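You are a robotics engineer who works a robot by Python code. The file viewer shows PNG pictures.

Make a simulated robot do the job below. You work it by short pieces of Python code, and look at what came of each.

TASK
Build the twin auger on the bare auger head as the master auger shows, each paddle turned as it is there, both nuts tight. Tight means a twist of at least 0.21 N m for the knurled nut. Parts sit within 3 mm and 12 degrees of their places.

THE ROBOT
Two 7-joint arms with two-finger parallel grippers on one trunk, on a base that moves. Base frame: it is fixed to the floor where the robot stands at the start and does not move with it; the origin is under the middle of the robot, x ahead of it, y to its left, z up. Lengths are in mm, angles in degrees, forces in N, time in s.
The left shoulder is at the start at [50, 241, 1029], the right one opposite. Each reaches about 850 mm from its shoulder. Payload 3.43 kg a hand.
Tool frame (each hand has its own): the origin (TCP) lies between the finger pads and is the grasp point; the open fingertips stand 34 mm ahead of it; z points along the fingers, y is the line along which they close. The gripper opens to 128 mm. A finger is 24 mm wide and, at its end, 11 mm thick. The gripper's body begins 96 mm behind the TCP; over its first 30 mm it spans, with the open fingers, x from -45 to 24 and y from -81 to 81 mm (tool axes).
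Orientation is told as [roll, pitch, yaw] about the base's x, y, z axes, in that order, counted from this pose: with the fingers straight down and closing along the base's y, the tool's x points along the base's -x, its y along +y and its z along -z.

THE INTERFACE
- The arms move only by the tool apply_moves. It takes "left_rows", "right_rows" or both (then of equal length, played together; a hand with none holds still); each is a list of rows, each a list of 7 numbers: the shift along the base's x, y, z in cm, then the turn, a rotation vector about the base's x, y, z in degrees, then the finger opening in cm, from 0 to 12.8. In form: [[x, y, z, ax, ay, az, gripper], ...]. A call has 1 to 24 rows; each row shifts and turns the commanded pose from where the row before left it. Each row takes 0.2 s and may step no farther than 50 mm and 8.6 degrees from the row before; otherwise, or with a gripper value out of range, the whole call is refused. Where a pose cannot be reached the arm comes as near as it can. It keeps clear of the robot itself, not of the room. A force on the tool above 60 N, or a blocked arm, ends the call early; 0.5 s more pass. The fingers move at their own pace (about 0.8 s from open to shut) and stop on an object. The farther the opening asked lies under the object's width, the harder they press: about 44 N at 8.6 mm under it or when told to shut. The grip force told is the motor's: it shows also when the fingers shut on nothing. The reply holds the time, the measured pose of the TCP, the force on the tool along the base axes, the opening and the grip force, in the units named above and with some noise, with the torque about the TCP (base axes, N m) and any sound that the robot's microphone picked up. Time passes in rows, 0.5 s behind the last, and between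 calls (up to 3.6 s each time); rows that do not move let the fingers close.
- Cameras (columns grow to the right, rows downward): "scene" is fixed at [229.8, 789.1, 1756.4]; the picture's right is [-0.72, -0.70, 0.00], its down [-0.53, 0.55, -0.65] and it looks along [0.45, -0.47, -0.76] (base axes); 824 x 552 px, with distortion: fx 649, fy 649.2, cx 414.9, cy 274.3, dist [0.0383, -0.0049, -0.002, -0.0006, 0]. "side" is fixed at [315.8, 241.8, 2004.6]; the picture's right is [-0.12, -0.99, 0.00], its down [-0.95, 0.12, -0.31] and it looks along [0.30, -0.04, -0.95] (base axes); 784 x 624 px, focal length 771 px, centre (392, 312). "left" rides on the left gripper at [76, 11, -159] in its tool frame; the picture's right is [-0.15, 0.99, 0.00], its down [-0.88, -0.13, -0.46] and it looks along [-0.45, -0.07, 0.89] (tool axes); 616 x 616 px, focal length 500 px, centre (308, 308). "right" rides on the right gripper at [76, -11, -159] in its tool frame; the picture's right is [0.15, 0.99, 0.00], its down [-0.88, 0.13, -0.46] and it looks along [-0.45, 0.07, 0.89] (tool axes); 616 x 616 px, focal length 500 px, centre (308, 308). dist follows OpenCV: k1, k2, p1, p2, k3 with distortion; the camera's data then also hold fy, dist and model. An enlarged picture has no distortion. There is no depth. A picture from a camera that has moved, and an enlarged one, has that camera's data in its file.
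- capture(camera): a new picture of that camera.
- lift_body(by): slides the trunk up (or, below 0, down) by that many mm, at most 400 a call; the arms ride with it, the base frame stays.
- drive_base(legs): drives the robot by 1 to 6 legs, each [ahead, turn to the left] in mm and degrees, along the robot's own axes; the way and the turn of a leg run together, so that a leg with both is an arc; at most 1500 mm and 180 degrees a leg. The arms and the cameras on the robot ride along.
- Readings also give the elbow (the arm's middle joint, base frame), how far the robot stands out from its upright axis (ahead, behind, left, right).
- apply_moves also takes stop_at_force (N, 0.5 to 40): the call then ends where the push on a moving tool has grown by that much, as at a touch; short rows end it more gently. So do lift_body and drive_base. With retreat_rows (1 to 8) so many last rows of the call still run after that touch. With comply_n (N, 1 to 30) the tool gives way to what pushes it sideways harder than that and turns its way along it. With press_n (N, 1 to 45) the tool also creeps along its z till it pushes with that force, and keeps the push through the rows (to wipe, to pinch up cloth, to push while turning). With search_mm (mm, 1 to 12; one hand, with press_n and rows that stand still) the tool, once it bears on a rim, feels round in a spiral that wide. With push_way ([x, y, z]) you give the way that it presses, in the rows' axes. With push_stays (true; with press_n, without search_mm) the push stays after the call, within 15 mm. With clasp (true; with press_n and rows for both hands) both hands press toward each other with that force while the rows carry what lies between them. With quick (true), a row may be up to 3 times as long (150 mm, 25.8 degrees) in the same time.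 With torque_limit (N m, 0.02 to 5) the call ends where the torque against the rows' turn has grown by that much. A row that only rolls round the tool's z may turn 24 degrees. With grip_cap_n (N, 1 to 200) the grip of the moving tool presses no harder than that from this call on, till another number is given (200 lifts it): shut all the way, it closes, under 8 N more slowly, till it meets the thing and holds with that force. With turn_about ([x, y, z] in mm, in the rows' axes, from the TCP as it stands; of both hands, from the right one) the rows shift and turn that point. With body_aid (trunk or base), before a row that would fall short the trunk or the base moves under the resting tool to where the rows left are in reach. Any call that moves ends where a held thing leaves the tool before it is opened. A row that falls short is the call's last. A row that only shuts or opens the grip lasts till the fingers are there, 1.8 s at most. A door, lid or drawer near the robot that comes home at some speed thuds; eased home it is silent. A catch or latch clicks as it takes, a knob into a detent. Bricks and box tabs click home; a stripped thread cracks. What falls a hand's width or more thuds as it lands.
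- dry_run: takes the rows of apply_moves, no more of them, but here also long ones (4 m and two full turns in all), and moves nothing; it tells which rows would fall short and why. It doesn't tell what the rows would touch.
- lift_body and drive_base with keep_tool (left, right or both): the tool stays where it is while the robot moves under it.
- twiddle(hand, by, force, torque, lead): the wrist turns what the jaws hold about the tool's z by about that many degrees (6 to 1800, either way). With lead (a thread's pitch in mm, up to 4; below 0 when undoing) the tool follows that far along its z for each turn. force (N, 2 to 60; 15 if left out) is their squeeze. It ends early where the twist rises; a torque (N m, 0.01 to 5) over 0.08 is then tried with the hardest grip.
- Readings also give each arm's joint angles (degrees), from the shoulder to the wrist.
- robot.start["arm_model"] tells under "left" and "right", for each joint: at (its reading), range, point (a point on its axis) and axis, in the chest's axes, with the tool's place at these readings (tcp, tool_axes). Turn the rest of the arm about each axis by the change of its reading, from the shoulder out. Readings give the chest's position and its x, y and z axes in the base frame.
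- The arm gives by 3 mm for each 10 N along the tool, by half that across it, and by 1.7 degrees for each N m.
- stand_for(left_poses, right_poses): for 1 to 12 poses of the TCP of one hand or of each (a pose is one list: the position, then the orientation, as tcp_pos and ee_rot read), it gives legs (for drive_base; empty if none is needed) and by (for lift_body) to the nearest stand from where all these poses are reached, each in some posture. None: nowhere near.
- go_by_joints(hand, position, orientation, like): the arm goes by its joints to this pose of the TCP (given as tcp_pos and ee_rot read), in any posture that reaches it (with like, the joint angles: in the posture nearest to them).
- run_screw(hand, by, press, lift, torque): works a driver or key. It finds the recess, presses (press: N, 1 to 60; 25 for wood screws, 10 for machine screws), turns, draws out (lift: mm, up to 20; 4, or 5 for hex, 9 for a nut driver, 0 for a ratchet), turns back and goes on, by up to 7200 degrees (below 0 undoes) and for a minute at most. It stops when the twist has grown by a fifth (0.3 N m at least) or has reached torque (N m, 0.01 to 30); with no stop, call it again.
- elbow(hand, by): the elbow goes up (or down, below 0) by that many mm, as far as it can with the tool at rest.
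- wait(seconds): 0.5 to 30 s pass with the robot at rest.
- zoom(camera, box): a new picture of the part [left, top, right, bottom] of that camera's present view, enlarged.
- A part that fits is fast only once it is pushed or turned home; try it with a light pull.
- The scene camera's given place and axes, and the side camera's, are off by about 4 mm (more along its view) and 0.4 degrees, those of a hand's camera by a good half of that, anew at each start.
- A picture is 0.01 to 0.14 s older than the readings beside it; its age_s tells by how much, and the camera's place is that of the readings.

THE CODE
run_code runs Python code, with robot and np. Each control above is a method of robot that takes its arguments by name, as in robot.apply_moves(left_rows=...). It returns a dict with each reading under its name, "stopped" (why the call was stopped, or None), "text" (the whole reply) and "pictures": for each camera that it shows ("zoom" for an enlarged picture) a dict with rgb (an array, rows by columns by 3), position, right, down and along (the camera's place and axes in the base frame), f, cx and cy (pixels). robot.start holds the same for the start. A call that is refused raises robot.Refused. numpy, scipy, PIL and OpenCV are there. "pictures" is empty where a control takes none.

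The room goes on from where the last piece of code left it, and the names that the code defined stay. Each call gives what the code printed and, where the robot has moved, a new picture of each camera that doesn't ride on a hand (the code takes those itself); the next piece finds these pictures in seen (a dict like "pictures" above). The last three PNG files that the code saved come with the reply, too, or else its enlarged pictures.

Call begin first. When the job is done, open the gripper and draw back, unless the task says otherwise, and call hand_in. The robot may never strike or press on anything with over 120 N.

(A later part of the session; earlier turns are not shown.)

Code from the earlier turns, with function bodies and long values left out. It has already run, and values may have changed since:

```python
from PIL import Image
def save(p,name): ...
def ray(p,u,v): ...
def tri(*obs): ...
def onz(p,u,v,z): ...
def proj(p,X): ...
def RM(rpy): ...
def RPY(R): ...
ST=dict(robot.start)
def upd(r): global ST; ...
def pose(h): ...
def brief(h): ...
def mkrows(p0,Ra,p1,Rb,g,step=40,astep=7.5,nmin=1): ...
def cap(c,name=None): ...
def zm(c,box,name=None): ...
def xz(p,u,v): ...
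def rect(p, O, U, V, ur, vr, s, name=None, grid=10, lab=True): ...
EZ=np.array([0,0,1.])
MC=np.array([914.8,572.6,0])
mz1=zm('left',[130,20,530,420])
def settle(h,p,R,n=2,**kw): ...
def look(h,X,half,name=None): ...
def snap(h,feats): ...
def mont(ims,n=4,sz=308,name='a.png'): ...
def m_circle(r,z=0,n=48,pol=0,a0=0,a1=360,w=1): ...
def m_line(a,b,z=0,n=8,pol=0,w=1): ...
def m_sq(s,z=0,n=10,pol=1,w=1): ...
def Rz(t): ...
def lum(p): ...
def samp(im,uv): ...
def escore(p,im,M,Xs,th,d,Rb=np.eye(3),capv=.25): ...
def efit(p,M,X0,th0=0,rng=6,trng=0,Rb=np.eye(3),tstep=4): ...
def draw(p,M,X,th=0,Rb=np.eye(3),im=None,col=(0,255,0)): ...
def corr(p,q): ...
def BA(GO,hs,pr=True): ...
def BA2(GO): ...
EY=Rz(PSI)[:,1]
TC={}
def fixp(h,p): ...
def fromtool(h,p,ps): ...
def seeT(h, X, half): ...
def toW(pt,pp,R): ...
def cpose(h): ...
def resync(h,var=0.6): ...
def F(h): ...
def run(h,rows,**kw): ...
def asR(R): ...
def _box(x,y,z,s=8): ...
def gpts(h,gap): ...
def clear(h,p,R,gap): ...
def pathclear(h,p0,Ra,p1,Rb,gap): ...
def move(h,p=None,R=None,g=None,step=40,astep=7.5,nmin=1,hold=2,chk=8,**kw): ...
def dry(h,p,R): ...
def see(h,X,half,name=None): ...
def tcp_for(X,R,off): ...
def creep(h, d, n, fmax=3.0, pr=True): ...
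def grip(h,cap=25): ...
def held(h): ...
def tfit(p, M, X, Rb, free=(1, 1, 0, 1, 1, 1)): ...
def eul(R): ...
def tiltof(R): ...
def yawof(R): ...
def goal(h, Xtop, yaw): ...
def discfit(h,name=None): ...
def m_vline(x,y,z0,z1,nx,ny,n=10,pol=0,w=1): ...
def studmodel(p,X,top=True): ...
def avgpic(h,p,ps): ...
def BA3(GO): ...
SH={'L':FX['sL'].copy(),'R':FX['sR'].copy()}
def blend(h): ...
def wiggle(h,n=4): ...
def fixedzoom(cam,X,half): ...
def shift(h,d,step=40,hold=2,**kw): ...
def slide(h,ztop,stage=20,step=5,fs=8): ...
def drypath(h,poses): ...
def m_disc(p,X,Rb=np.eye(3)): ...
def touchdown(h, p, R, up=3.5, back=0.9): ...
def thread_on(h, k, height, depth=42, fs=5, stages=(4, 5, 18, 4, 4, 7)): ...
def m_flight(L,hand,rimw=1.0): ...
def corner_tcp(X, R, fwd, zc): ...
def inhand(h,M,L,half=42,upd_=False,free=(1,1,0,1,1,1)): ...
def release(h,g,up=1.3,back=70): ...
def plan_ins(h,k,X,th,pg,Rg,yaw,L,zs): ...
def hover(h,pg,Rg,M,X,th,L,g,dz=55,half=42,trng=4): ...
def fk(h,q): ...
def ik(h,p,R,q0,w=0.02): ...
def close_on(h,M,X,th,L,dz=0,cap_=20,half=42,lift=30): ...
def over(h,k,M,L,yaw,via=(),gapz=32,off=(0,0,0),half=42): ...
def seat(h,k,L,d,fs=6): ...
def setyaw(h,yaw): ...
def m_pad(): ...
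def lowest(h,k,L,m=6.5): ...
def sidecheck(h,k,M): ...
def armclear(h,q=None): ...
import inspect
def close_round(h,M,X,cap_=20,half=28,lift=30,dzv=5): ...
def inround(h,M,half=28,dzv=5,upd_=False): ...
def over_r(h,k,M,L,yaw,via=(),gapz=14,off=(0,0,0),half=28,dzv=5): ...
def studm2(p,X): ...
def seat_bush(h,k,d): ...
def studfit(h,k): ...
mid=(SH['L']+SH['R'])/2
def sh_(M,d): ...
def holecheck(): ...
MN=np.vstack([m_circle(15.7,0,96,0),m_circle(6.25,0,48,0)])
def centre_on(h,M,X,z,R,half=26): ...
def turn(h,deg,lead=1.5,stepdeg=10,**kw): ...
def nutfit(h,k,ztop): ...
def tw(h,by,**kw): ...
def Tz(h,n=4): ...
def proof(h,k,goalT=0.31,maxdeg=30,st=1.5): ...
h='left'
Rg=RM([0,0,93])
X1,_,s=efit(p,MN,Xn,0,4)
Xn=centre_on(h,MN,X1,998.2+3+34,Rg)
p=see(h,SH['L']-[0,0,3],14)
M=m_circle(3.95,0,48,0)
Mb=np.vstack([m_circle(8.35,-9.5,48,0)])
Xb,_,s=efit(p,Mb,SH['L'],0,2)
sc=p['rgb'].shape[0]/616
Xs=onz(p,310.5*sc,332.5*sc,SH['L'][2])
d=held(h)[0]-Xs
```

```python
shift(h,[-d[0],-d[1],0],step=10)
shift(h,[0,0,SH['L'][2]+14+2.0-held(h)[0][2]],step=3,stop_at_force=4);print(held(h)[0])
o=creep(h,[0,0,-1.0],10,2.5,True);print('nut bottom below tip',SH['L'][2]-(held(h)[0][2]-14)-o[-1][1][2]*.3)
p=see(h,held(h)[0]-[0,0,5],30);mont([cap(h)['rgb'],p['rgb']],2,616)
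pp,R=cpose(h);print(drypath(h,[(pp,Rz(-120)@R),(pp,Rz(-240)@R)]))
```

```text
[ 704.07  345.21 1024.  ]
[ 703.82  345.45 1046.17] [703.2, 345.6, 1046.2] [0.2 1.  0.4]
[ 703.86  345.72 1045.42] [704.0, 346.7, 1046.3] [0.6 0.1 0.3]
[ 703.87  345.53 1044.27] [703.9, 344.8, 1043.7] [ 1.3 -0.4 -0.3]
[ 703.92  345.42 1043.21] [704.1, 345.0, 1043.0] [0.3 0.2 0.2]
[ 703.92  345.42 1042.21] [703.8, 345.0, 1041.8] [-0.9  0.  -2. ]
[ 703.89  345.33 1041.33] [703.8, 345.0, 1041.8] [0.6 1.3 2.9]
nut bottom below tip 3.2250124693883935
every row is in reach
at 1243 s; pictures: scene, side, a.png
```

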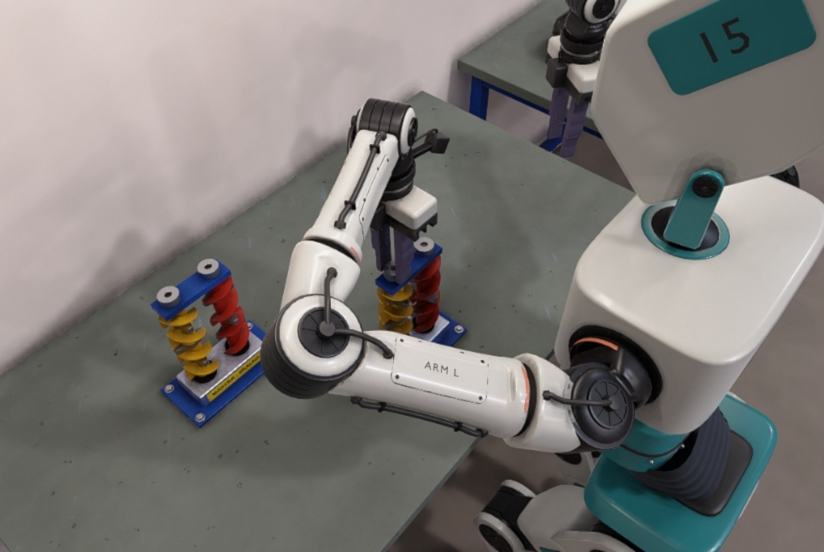

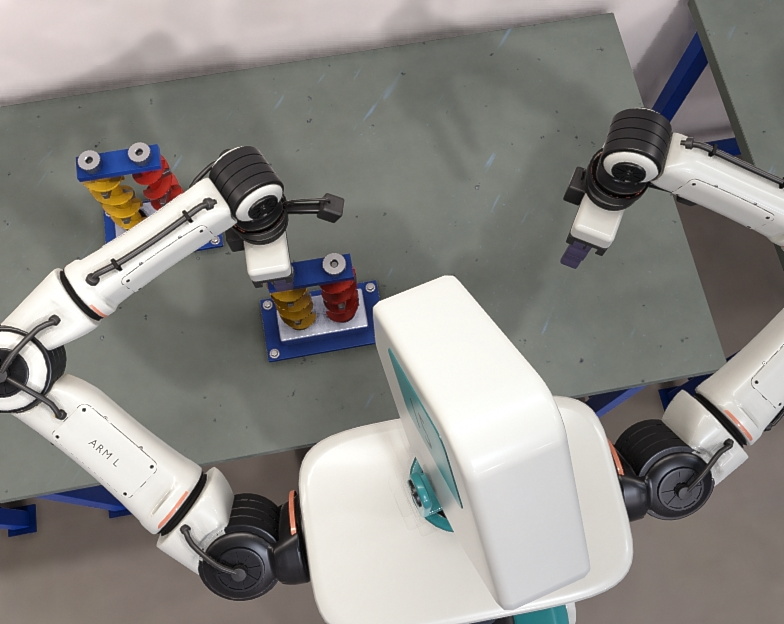

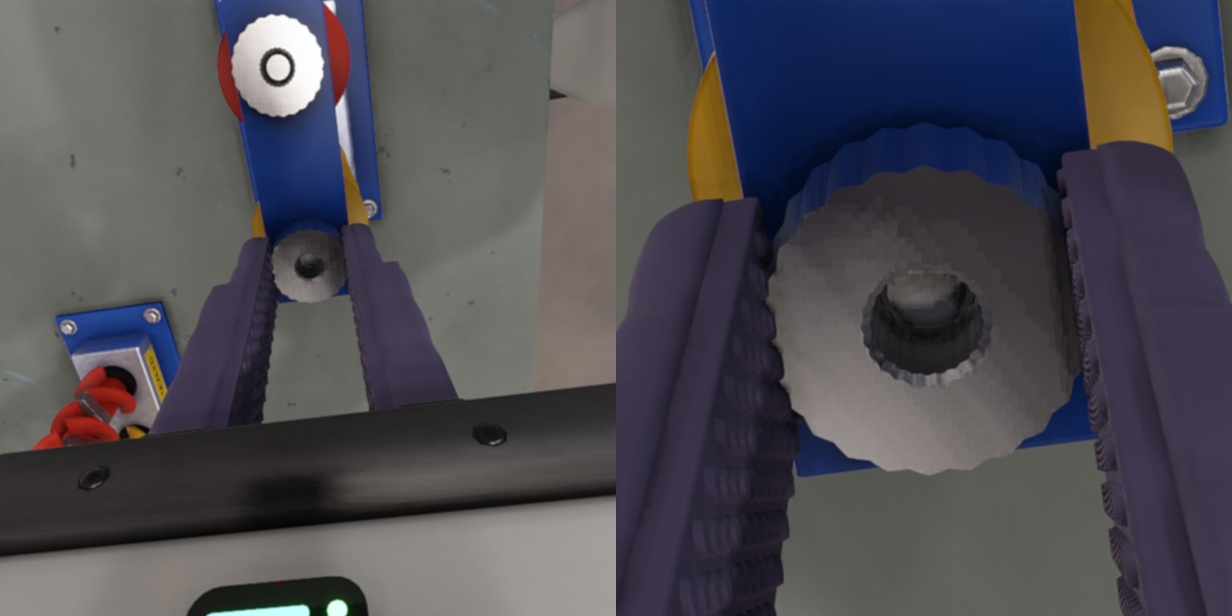

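```python
shift(h,[0,0,-0.6],hold=4);print(F(h),ST[h+'_wrist_torque'])
for i in range(4):
    r=turn(h,60,torque_limit=0.15)
    if r['stopped'] or np.linalg.norm(F(h))>9:break
p=see(h,held(h)[0]-[0,0,5],30);mont([cap(h)['rgb'],p['rgb']],2,616)
```

```text
[-0.7  0.6  2.5] [-0.05, 0.02, 0.04]
60 [703.9, 344.7, 1041.5] [-0.1, -0.2, 32.9] F [-0.7  0.3  2.9] T [-0.01, 0.03, 0.01] gap 28.1 j7 97.3
60 [703.9, 344.7, 1041.3] [-0.1, -0.4, -27.2] F [ 2.  -1.9  1.9] T [0.01, 0.04, 0.05] gap 28.1 j7 38.5
60 [703.7, 344.0, 1040.7] [0.3, -0.5, -87.2] F [ 0.3 -0.6  2.9] T [-0.02, 0.04, 0.05] gap 28.1 j7 -20.7
60 [703.7, 344.1, 1040.5] [0.3, -0.3, -147.5] F [ 0.9 -0.5  2.8] T [0.0, 0.0, 0.02] gap 28.1 j7 -81.4
at 1252 s; pictures: scene, side, a.png
```

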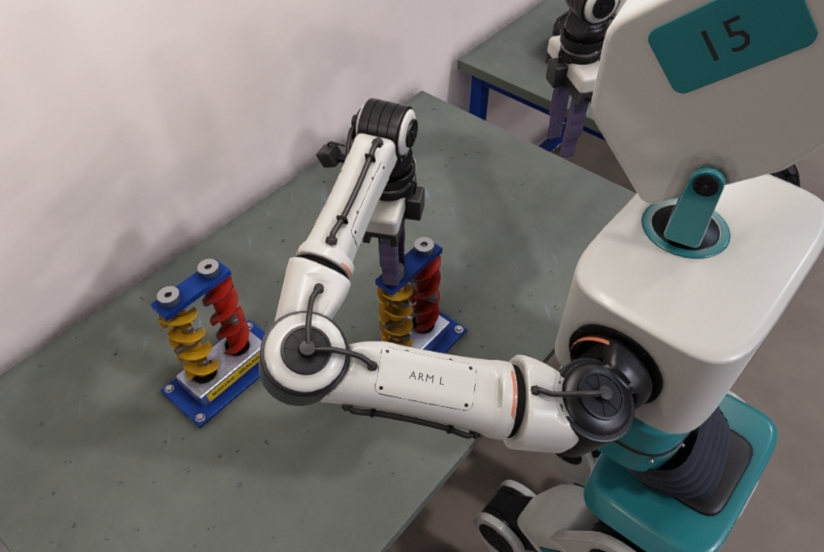

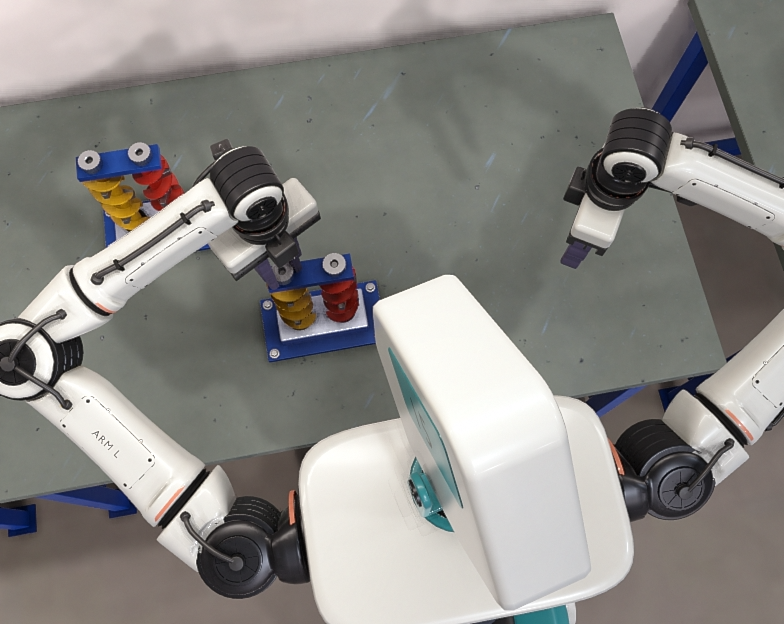

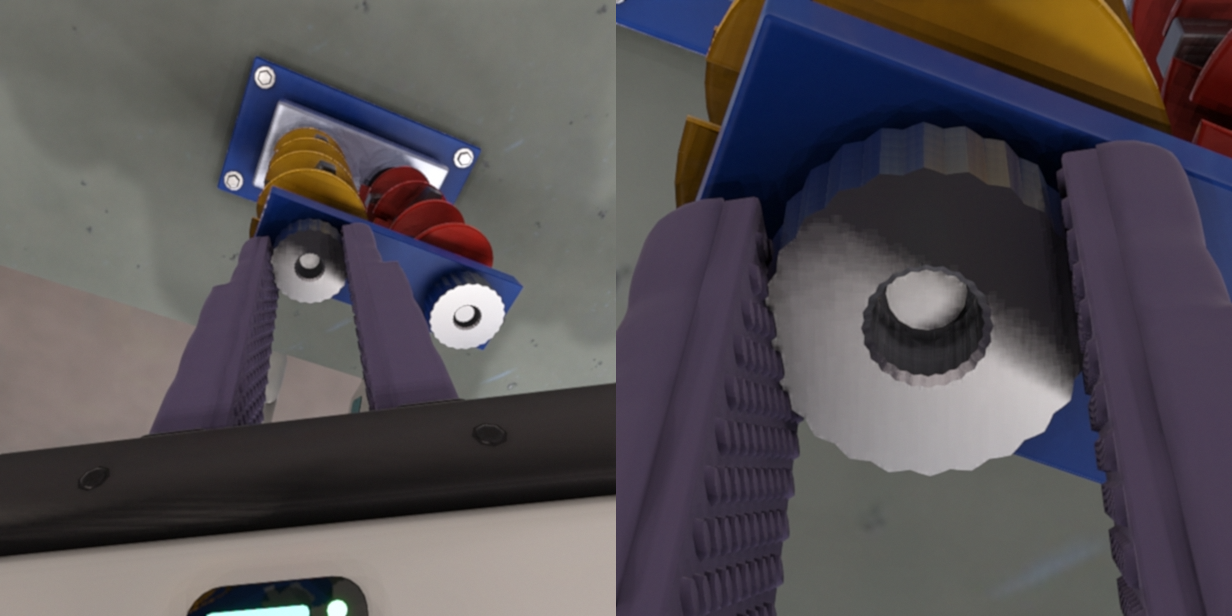

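```python
move(h,g=4.0,hold=3,chk=None);brief(h)
r=turn(h,-200,lead=0,stepdeg=20)
Xn,i0=nutfit(h,'L',cpose(h)[0][2]-22.5)
run(h,[[0,0,0,0,0,0,4.0]]*2,grip_cap_n=200)
pp,R=cpose(h);t=R.T@(Xn-pp)
if np.linalg.norm(t[:2])<2:
    if np.linalg.norm(t[:2])>.6: shift(h,R@[t[0]*.7,t[1]*.7,0])
    r=tw(h,720,force=15,torque=0.28,lead=1.5)
Xn,i1=nutfit(h,'L',cpose(h)[0][2]-22.8);mont([i0,i1],2,616)
```

```text
left t 1253.8 p [703.7, 344.1, 1040.5] r [0.5, -0.2, -147.6] F [-0.3, 0.7, -0.3] T [0.0, 0.01, -0.01] gap 40.3 gf 0.0 stop None
-200 [704.0, 345.2, 1040.4] [-0.6, 0.2, 53.0] F [ 0.  -0.6  0.5] T [-0.04, 0.01, -0.01] gap 40.3 j7 112.9
nut [ 704.18  344.73 1017.5 ] 0.77 in tool [ 0.02 -0.24 22.5 ]
t: 1299.6
fingers rolled: 720.0
strokes: 5
left t 1299.6 p [704.0, 344.1, 1037.6] r [0.3, -0.6, -127.8] F [0.3, -0.5, -0.2] T [-0.02, 0.03, -0.03] gap 46.6 gf 0.0 stop None
[93.9, 37.5, -63.8, 106.6, 102.6, -115.7, -58.1]
nut [ 704.    343.84 1014.8 ] 0.94 in tool [ 0.03  0.04 22.8 ]
at 1300 s; pictures: scene, side, a.png
```

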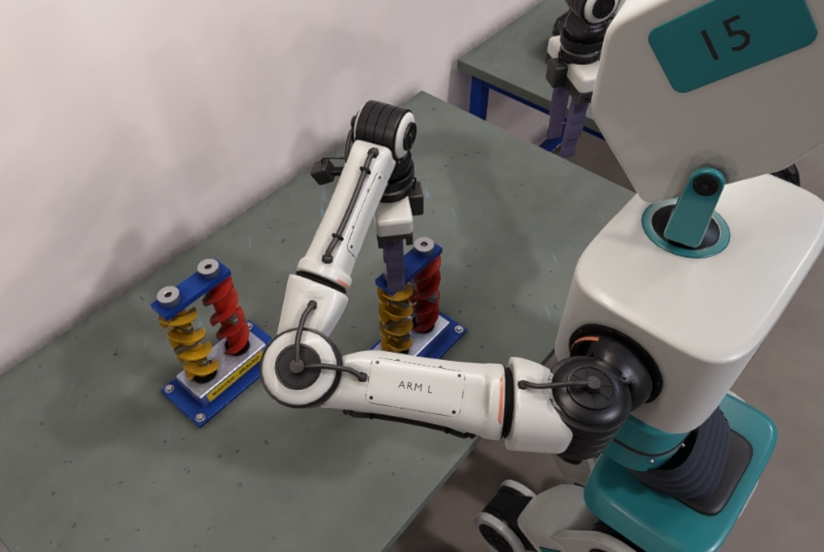

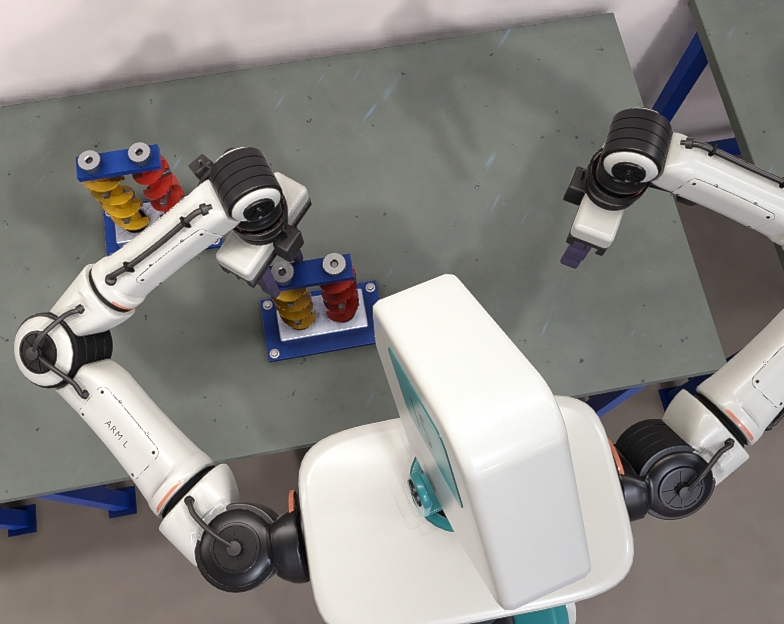

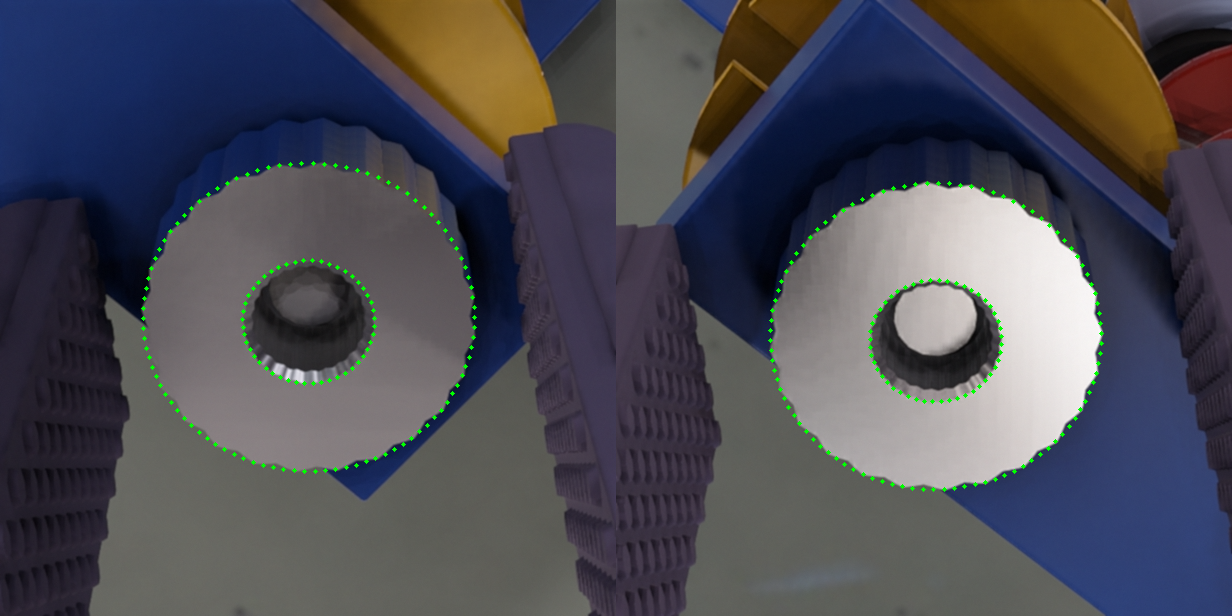

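```python
print(ST['left_elbow'],armclear(h))
r=tw(h,900,force=15,torque=0.28,lead=1.5);print(ST['left_elbow'],armclear(h))
Xn,i1=nutfit(h,'L',1012.6);mont([cap(h)['rgb'],i1],2,616)
```

```text
[593.1, 591.3, 1135.0] (184.6, 'L')
t: 1346.5
fingers rolled: 454.0
strokes: 6
stopped: the twist at the wrist rose to the torque asked for
left t 1346.5 p [703.5, 344.4, 1036.1] r [-0.5, -1.4, -87.0] F [-0.2, -0.3, 0.7] T [0.0, 0.0, 0.0] gap 46.2 gf 0.0 stop the twist at the wrist rose to the torque asked for
[96.0, 38.9, -67.0, 106.7, 104.1, -112.9, -18.3]
[587.0, 598.1, 1143.5] (188.0, 'L')
nut [ 703.2   343.74 1012.6 ] 1.0 in tool [-0.07 -0.13 23.51]
at 1347 s; pictures: scene, side, a.png
```

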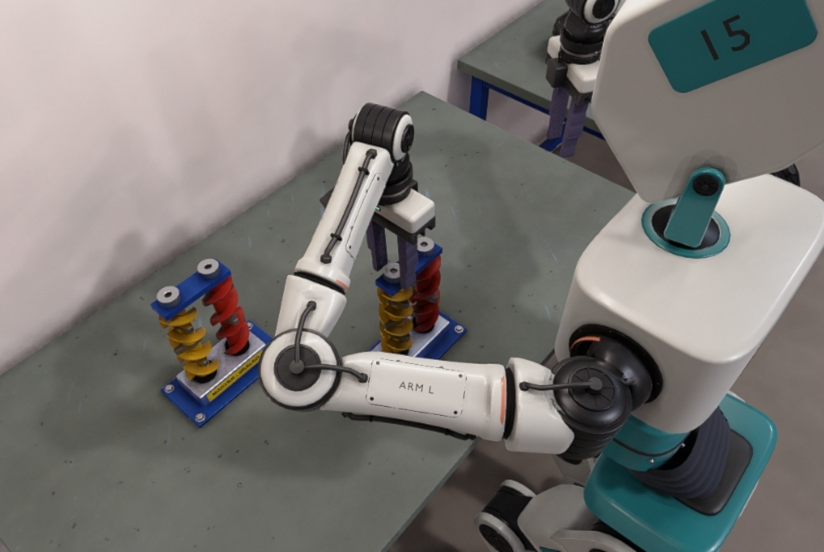

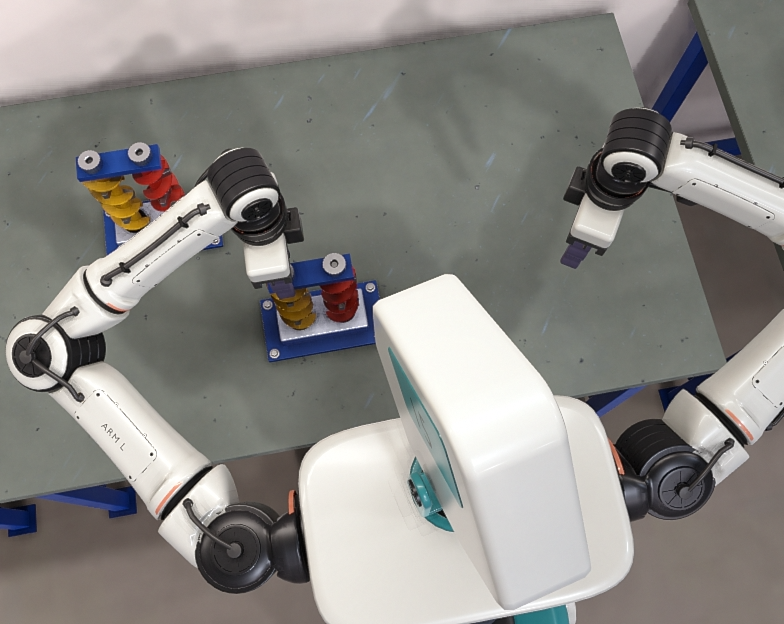

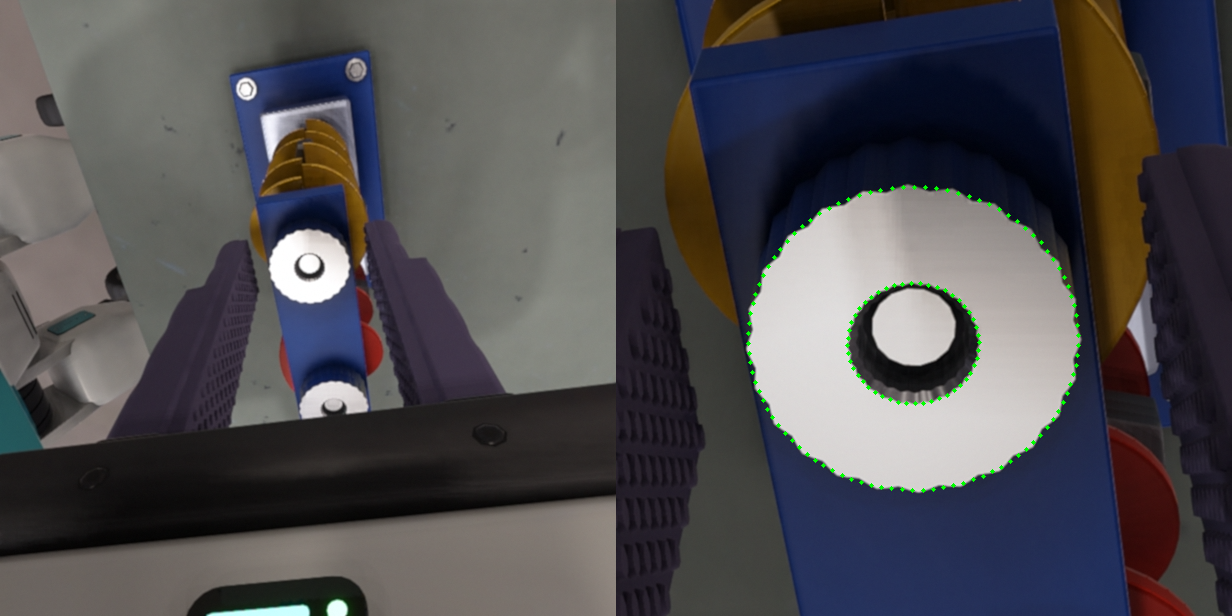

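```python
move(h,cpose(h)[0],RM([0,0,-87]),chk=None,hold=3);brief(h)
proof(h,'L',goalT=0.33,maxdeg=12,st=0.35)
```

```text
left t 1347.4 p [702.9, 344.2, 1034.2] r [0.1, 0.1, -87.1] F [0.4, -0.4, 0.8] T [0.0, 0.04, 0.02] gap 46.2 gf 0.0 stop None
nut [ 703.36  344.68 1012.6 ] 1.0 in tool [ 0.35  0.17 22.49]
left t 1349.9 p [704.0, 344.8, 1034.9] r [-0.2, 0.1, -87.2] F [0.5, -0.1, 0.2] T [0.0, -0.04, 0.0] gap 27.7 gf 43.8 stop None
T0 0.02 [-0.7 -0.4  0. ]
0.35 0.055 -87.2 [1.1 0.8 1.1] []
0.7 0.09 -87.5 [ 0.5 -0.9  0.1] []
1.0499999999999998 0.085 -87.9 [-0.4 -0.1 -0.4] []
1.4 0.21 -88.0 [ 1.2  0.6 -1.2] []
1.75 0.22 -88.0 [ 0.4 -0.5 -0.4] []
2.1 0.56 -88.2 [ 0.2 -1.1 -0.2] []
held 0.522
left t 1364.3 p [703.9, 346.8, 1035.9] r [-0.1, 0.2, -89.1] F [0.0, 0.3, 0.4] T [0.03, 0.03, 0.02] gap 46.0 gf 0.1 stop None
at 1364 s; pictures: scene, side, a.png
```

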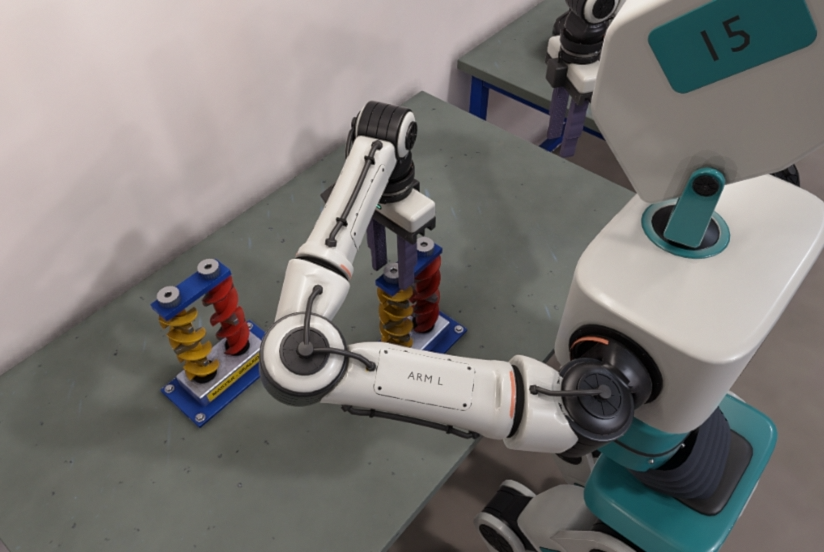

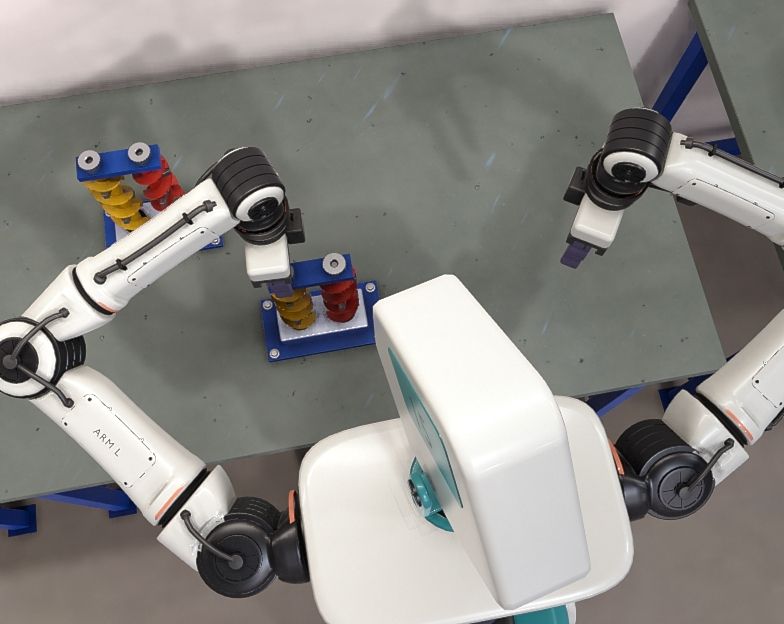

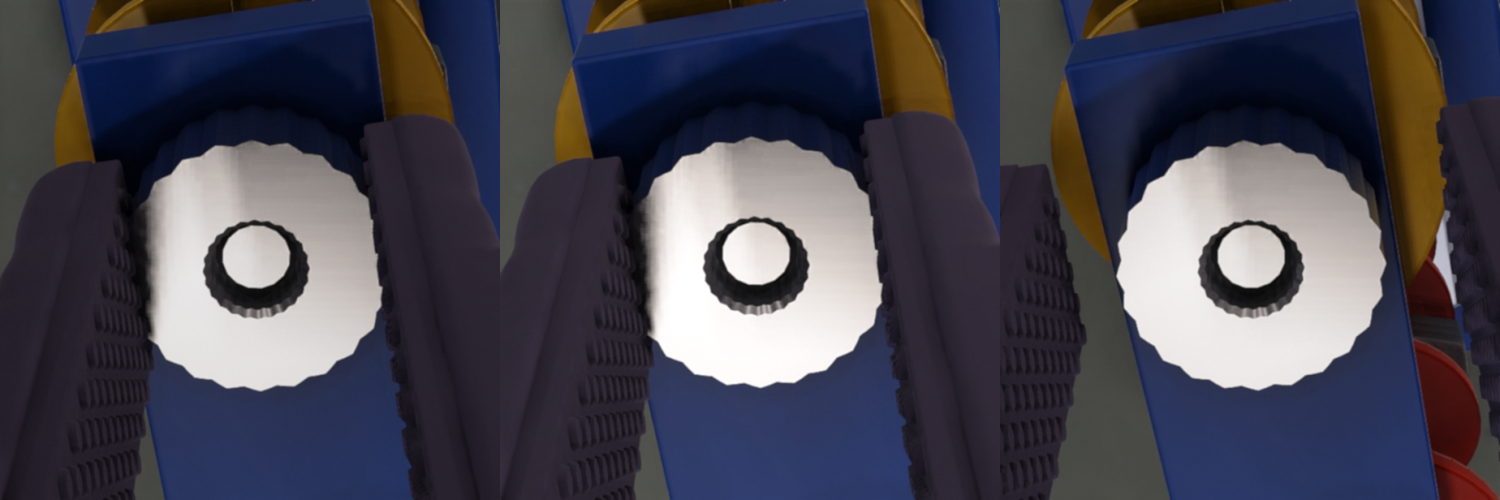

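```python
shift(h,[0,0,55],step=12,stop_at_force=6);brief(h)
move(h,[660,540,1095],RM([0,0,-40]),step=30);brief(h);print(ST['left_joint angles'])
def lookpose(h,cpos,target):
    # tool pose that puts the hand camera at cpos looking at target, picture 'down' pointing up (camera under or over the hand)
    al=np.array(target,float)-cpos;al/=np.linalg.norm(al);out=[]
    for sg in(1,-1):
        dn=np.array([0,0,-1.*sg]);dn=dn-al*(dn@al);dn/=np.linalg.norm(dn);rt=np.cross(dn,al)
        R=np.c_[rt,dn,al]@TC[h][1].T;out.append((np.array(cpos)-R@TC[h][0],R))
    return out
for hh,cp in (('right',[560,40,1000]),('right',[600,20,1000]),('left',[560,560,1000]),('left',[590,600,1000])):
    for p_,R_ in lookpose(hh,np.array(cp,float),[706,309,930]):
        print(hh,cp,p_,RPY(R_),clear(hh,p_,R_,120),dry(hh,p_,R_)['text'][:200])
```

```text
left t 1367.1 p [704.3, 345.3, 1090.2] r [-0.1, 0.2, -89.1] F [0.3, -0.9, 1.1] T [-0.02, -0.02, -0.01] gap 46.0 gf 0.0 stop None
left t 1369.2 p [660.1, 539.2, 1096.4] r [0.0, 0.0, -40.0] F [0.6, 0.2, -0.6] T [-0.01, -0.02, 0.01] gap 46.0 gf 0.0 stop None
[129.3, 67.9, -95.6, 104.3, 113.2, -115.7, -2.3]
right [560, 40, 1000] [642.39 192.08 964.45] [-150.02   73.5    92.56] {'fing': (47.3, 'stackR'), 'body': (82.0, 'table')} right hand would fall short: row 7, 8, 9, 10, 11, 12, 13, 14, 15, 16, 17, 18, 19, 20, 21, 22, 23, 24 (row 7: joint 4 at its end (1 is at the shoulder); short by 6.0 mm and 4.0 degrees; another posture
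right [560, 40, 1000] [641.79 190.42 956.83] [  9.88 -49.26  48.54] {'fing': (59.4, 'stackR'), 'body': (141.4, 'stackR')} right hand would fall short: row 6, 7 (row 6: joint 4 at its end (1 is at the shoulder); short by 10.0 mm and 2.0 degrees; the last pose is in reach with the trunk moved by -100.0 mm; with body_aid th
right [600, 20, 1000] [659.45 182.48 964.67] [-150.15   73.43  100.78] {'fing': (49.0, 'stackR'), 'body': (81.9, 'table')} every row is in reach
right [600, 20, 1000] [659.1  180.76 957.04] [  9.91 -49.33  56.87] {'fing': (61.0, 'stackR'), 'body': (140.8, 'stackR')} every row is in reach
left [560, 560, 1000] [647.39 410.58 962.56] [148.78  74.09 -92.02] {'fing': (34.7, 'stackL'), 'body': (83.3, 'table')} every row is in reach
left [560, 560, 1000] [645.69 411.85 954.46] [ -9.67 -48.62 -47.05] {'fing': (45.7, 'stackL'), 'body': (124.3, 'stackL')} every row is in reach
left [590, 600, 1000] [654.71 438.8  965.45] [150.55  73.27 -98.77] {'fing': (53.5, 'stackL'), 'body': (81.8, 'table')} every row is in reach
left [590, 600, 1000] [653.26 440.18 957.32] [-10.   -49.56 -55.25] {'fing': (64.8, 'stackL'), 'body': (143.8, 'stackL')} every row is in reach
at 1369 s; pictures: scene, side
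```

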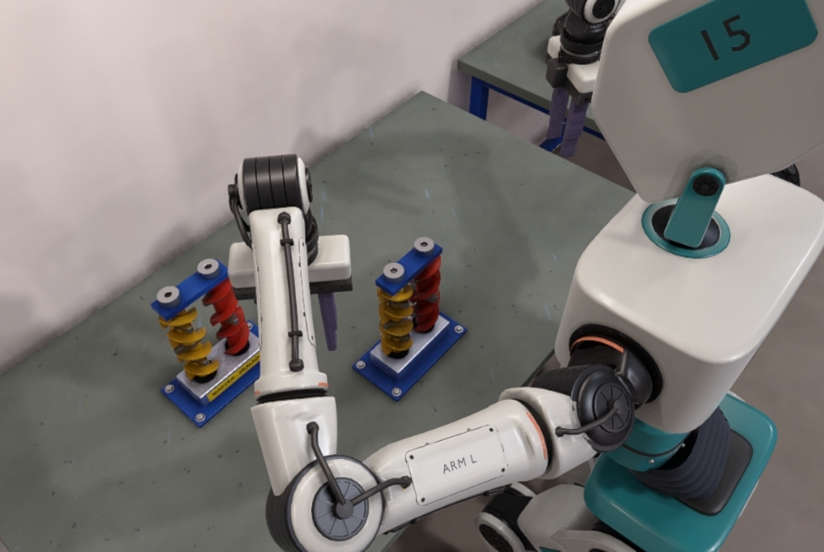

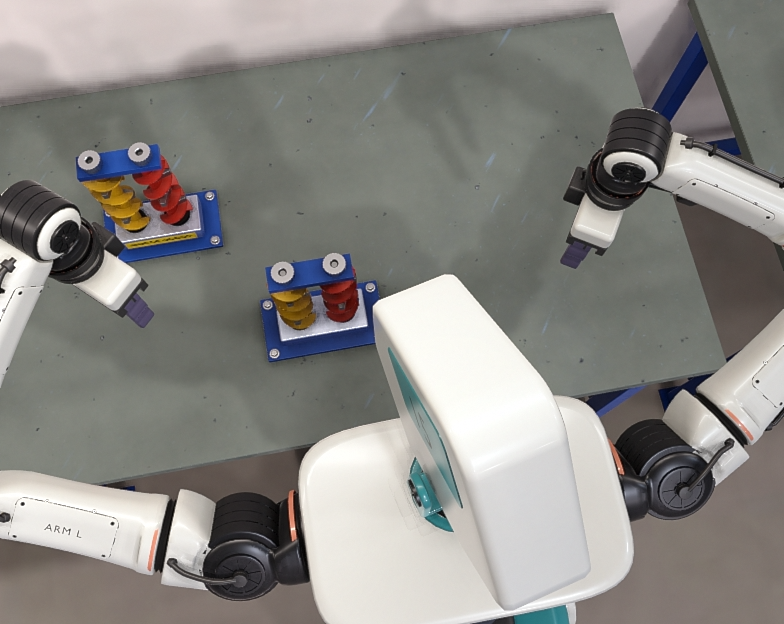

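```python
p_,R_=lookpose('left',np.array([570,620,1003.]),[706,309,925])[1];print(p_,RPY(R_),clear('left',p_,R_,120))
move('left',p_+[-5,10,70],R_,g=11,step=30,chk=30);move('left',p_,R_,step=20,chk=30);brief('left');print(armclear('left'))
pv=see('left',np.r_[mid[:2],905],125);pt_=see('left',np.r_[mid[:2],995],50)
mont([pv['rgb'],pt_['rgb']],2,800)
```

```text
[638.38 462.59 959.29] [ -9.88 -49.22 -53.46] {'fing': (88.1, 'stackL'), 'body': (168.0, 'stackL')}
left t 1372.8 p [639.4, 463.9, 957.7] r [-9.9, -49.5, -53.8] F [-0.3, 0.5, -0.3] T [0.03, 0.0, -0.02] gap 109.9 gf 0.1 stop None
(269.2, 'sL')
at 1373 s; pictures: scene, side, a.png
```

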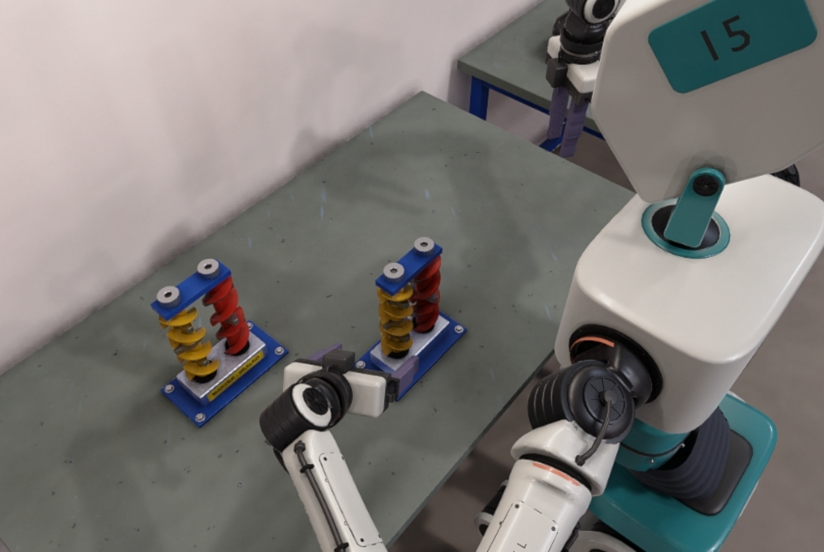

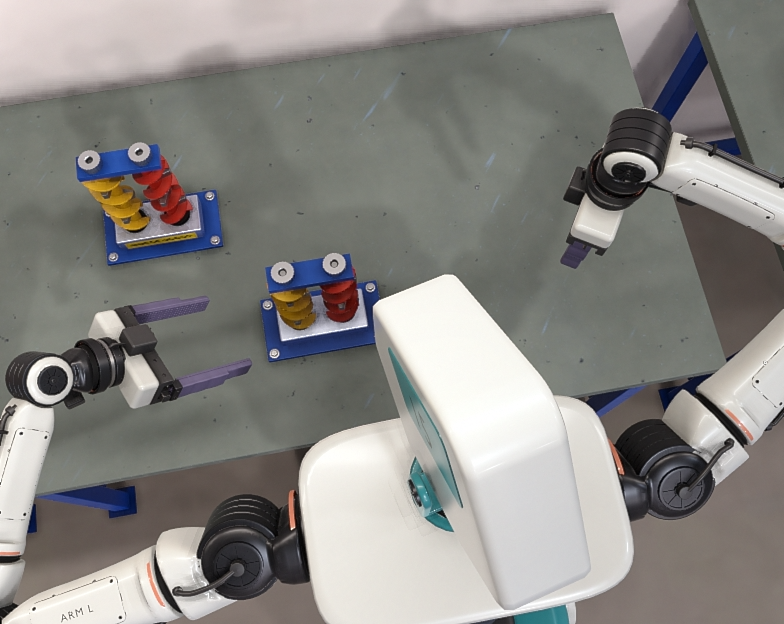

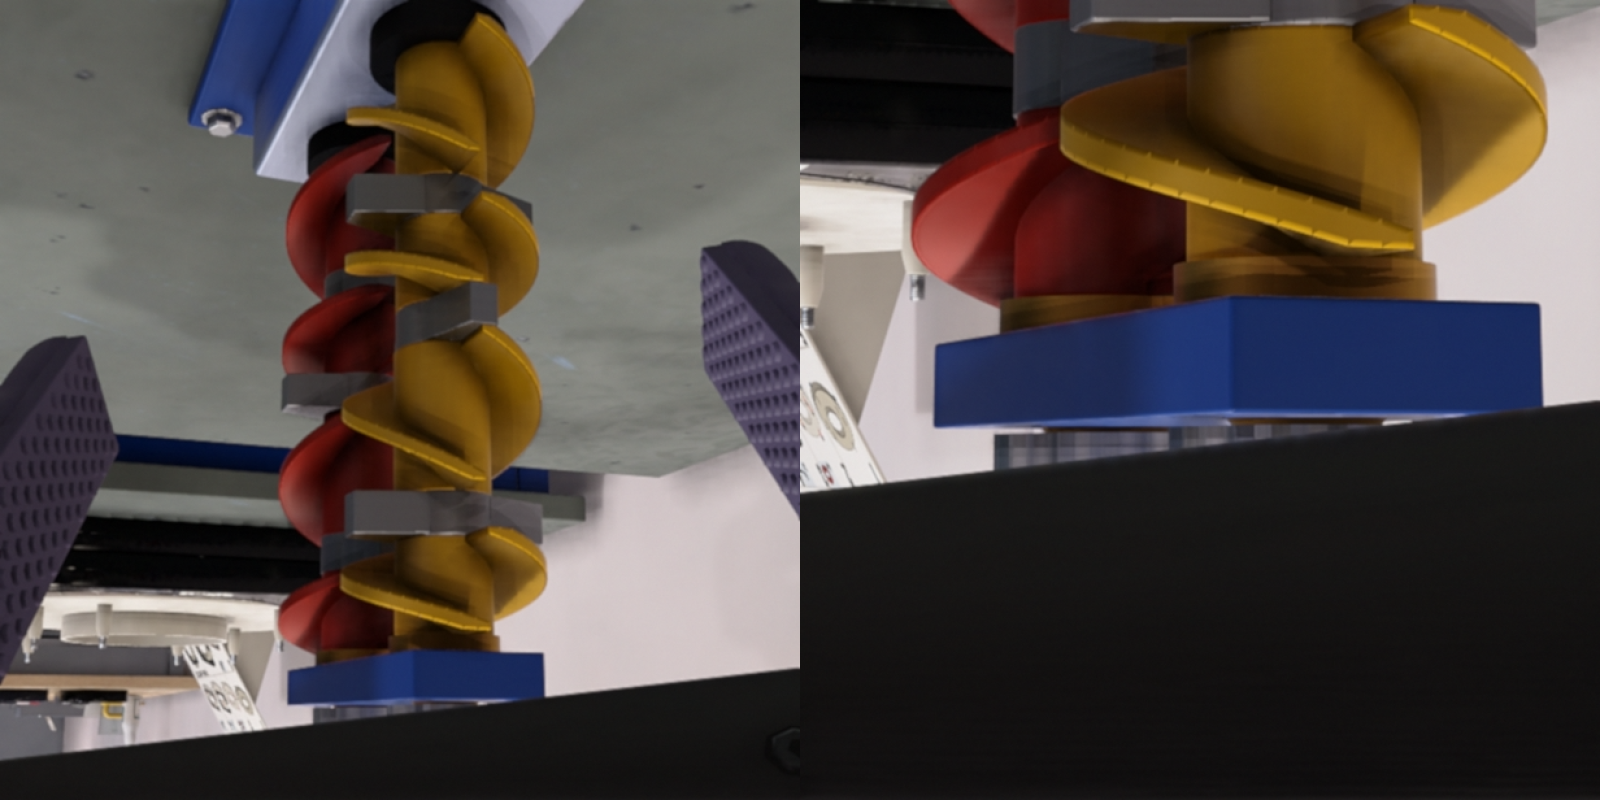

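```python
p_,R_=lookpose('left',np.array([570,620,1000.]),[706,309,965])[1]
move('left',p_,R_,step=20,chk=30);brief('left')
pv=see('left',np.r_[mid[:2],905],135);pt_=see('left',np.r_[mid[:2],995],50)
dv=SH['L']-pv['position'];dv[2]=0;dv/=np.linalg.norm(dv);U=np.cross(dv,[0,0,1])
a=rect(pv,np.r_[SH['L'][:2],0],U,EZ,(-60,120),(760,1030),3.4)
b=rect(mz1,MC,-EY,EZ,(-90,90),(760,1030),3.4)
I=Image.new('RGB',(a.width+b.width+616,a.height));I.paste(a,(0,0));I.paste(b,(a.width,0));I.paste(Image.fromarray(pt_['rgb'][::-1,::-1]),(a.width+b.width,0));I.save('a.png')
```

```text
left t 1373.6 p [640.7, 460.5, 979.4] r [-12.5, -55.7, -51.1] F [-0.5, -0.2, 0.0] T [0.0, 0.03, 0.04] gap 109.9 gf 0.1 stop None
at 1374 s; pictures: scene, side, a.png
```

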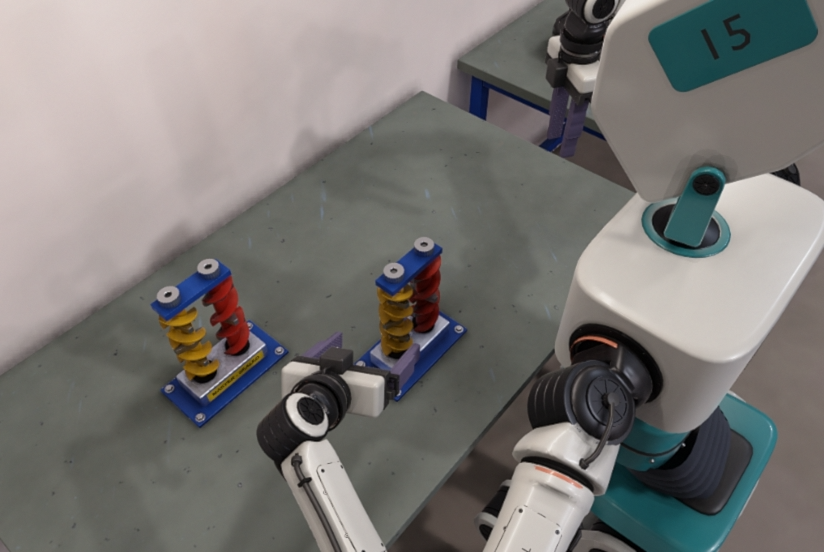

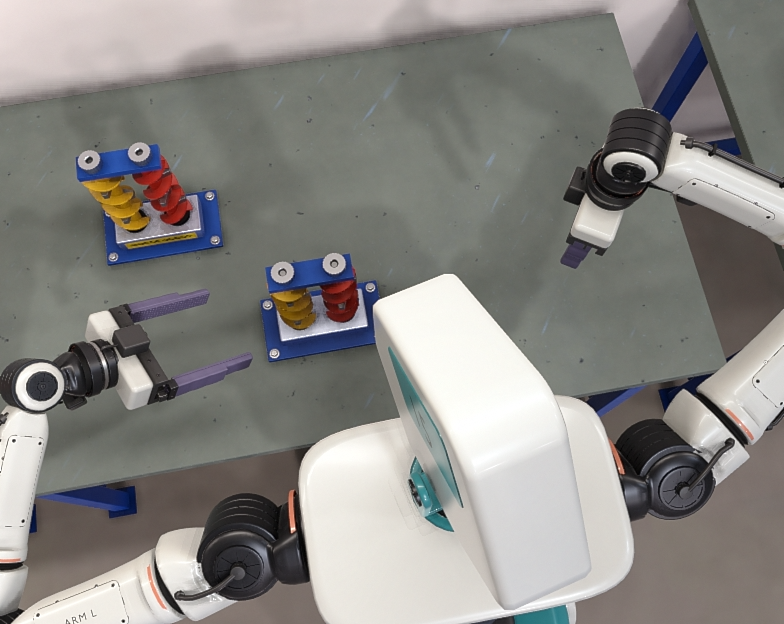

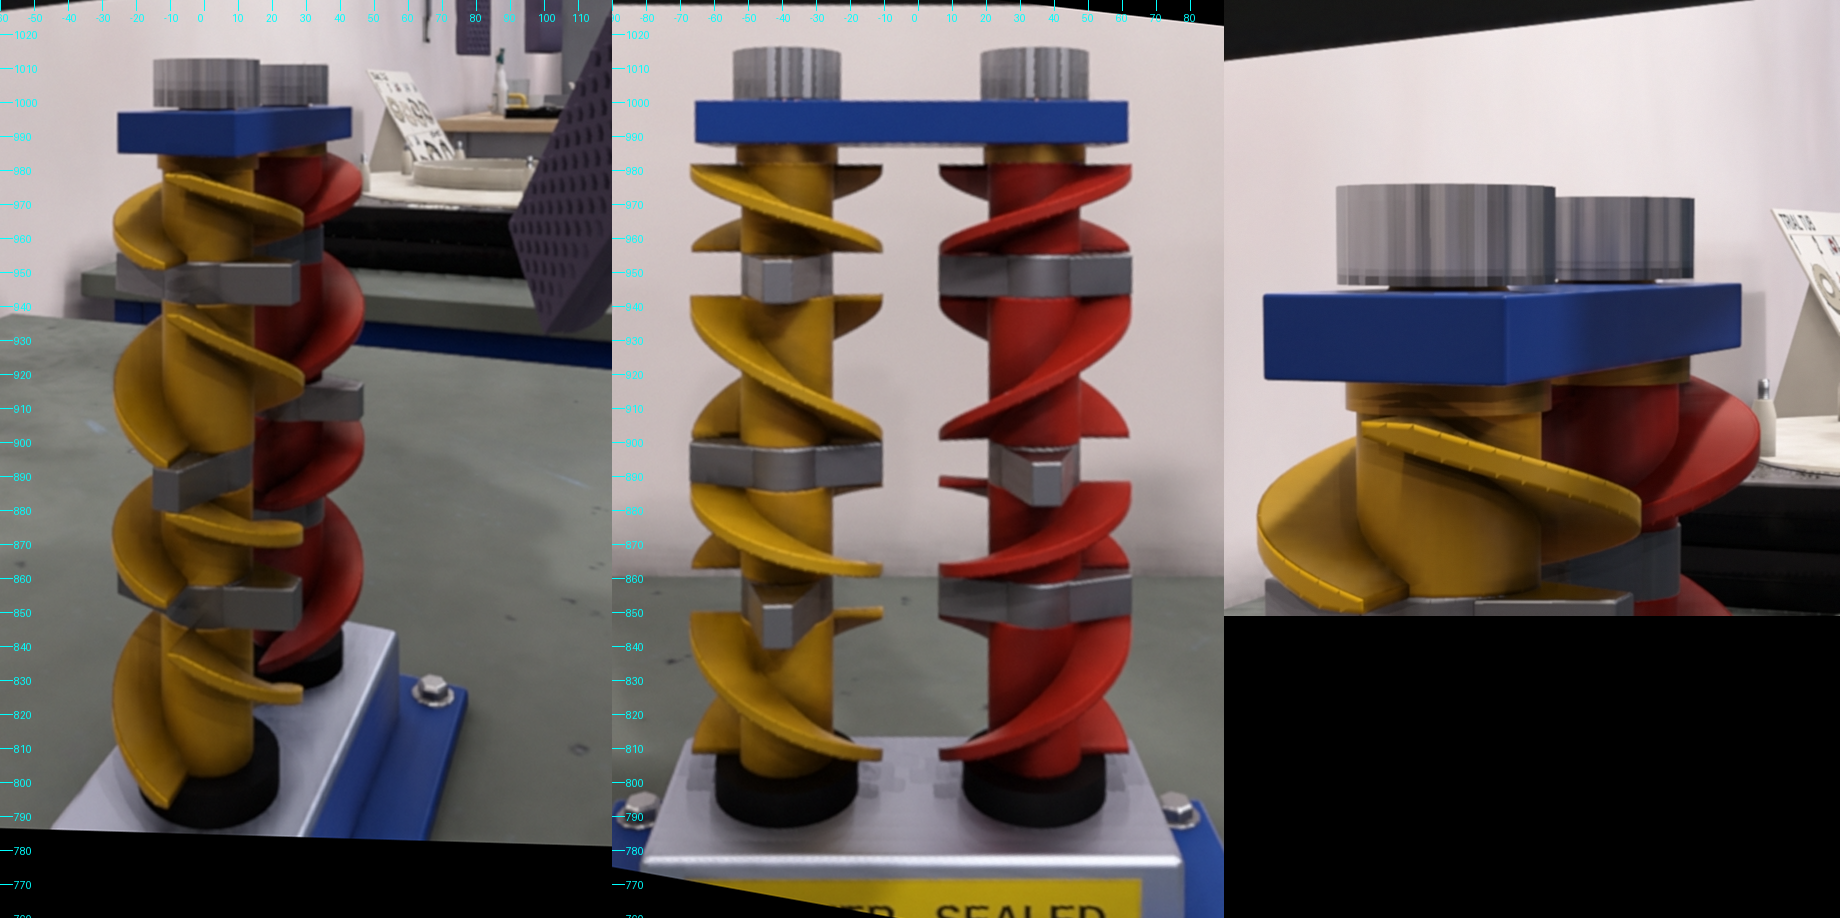

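```python
pvB=pv
p_,R_=lookpose('left',np.array([590,640,1000.]),[915,574,965])[1];print(p_,RPY(R_),clear('left',p_,R_,120))
move('left',[650,520,985],step=25,chk=30)
move('left',p_,R_,step=25,chk=30);brief('left')
pm=see('left',np.r_[MC[:2],905],135)
b=rect(pm,np.r_[MC[:2],0],-EY,EZ,(-90,90),(760,1030),3.4)
I=Image.new('RGB',(a.width+b.width,a.height));I.paste(a,(0,0));I.paste(b,(a.width,0));I.save('a.png')
```

```text
[762.04 604.64 977.27] [-12.63 -55.93   3.64] {'fing': (85.5, 'master'), 'body': (176.0, 'stackL')}
left t 1376.9 p [762.0, 604.1, 977.7] r [-13.1, -56.1, 4.1] F [0.4, -0.3, 0.5] T [-0.03, -0.01, -0.02] gap 109.9 gf 0.1 stop None
at 1377 s; pictures: scene, side, a.png
```

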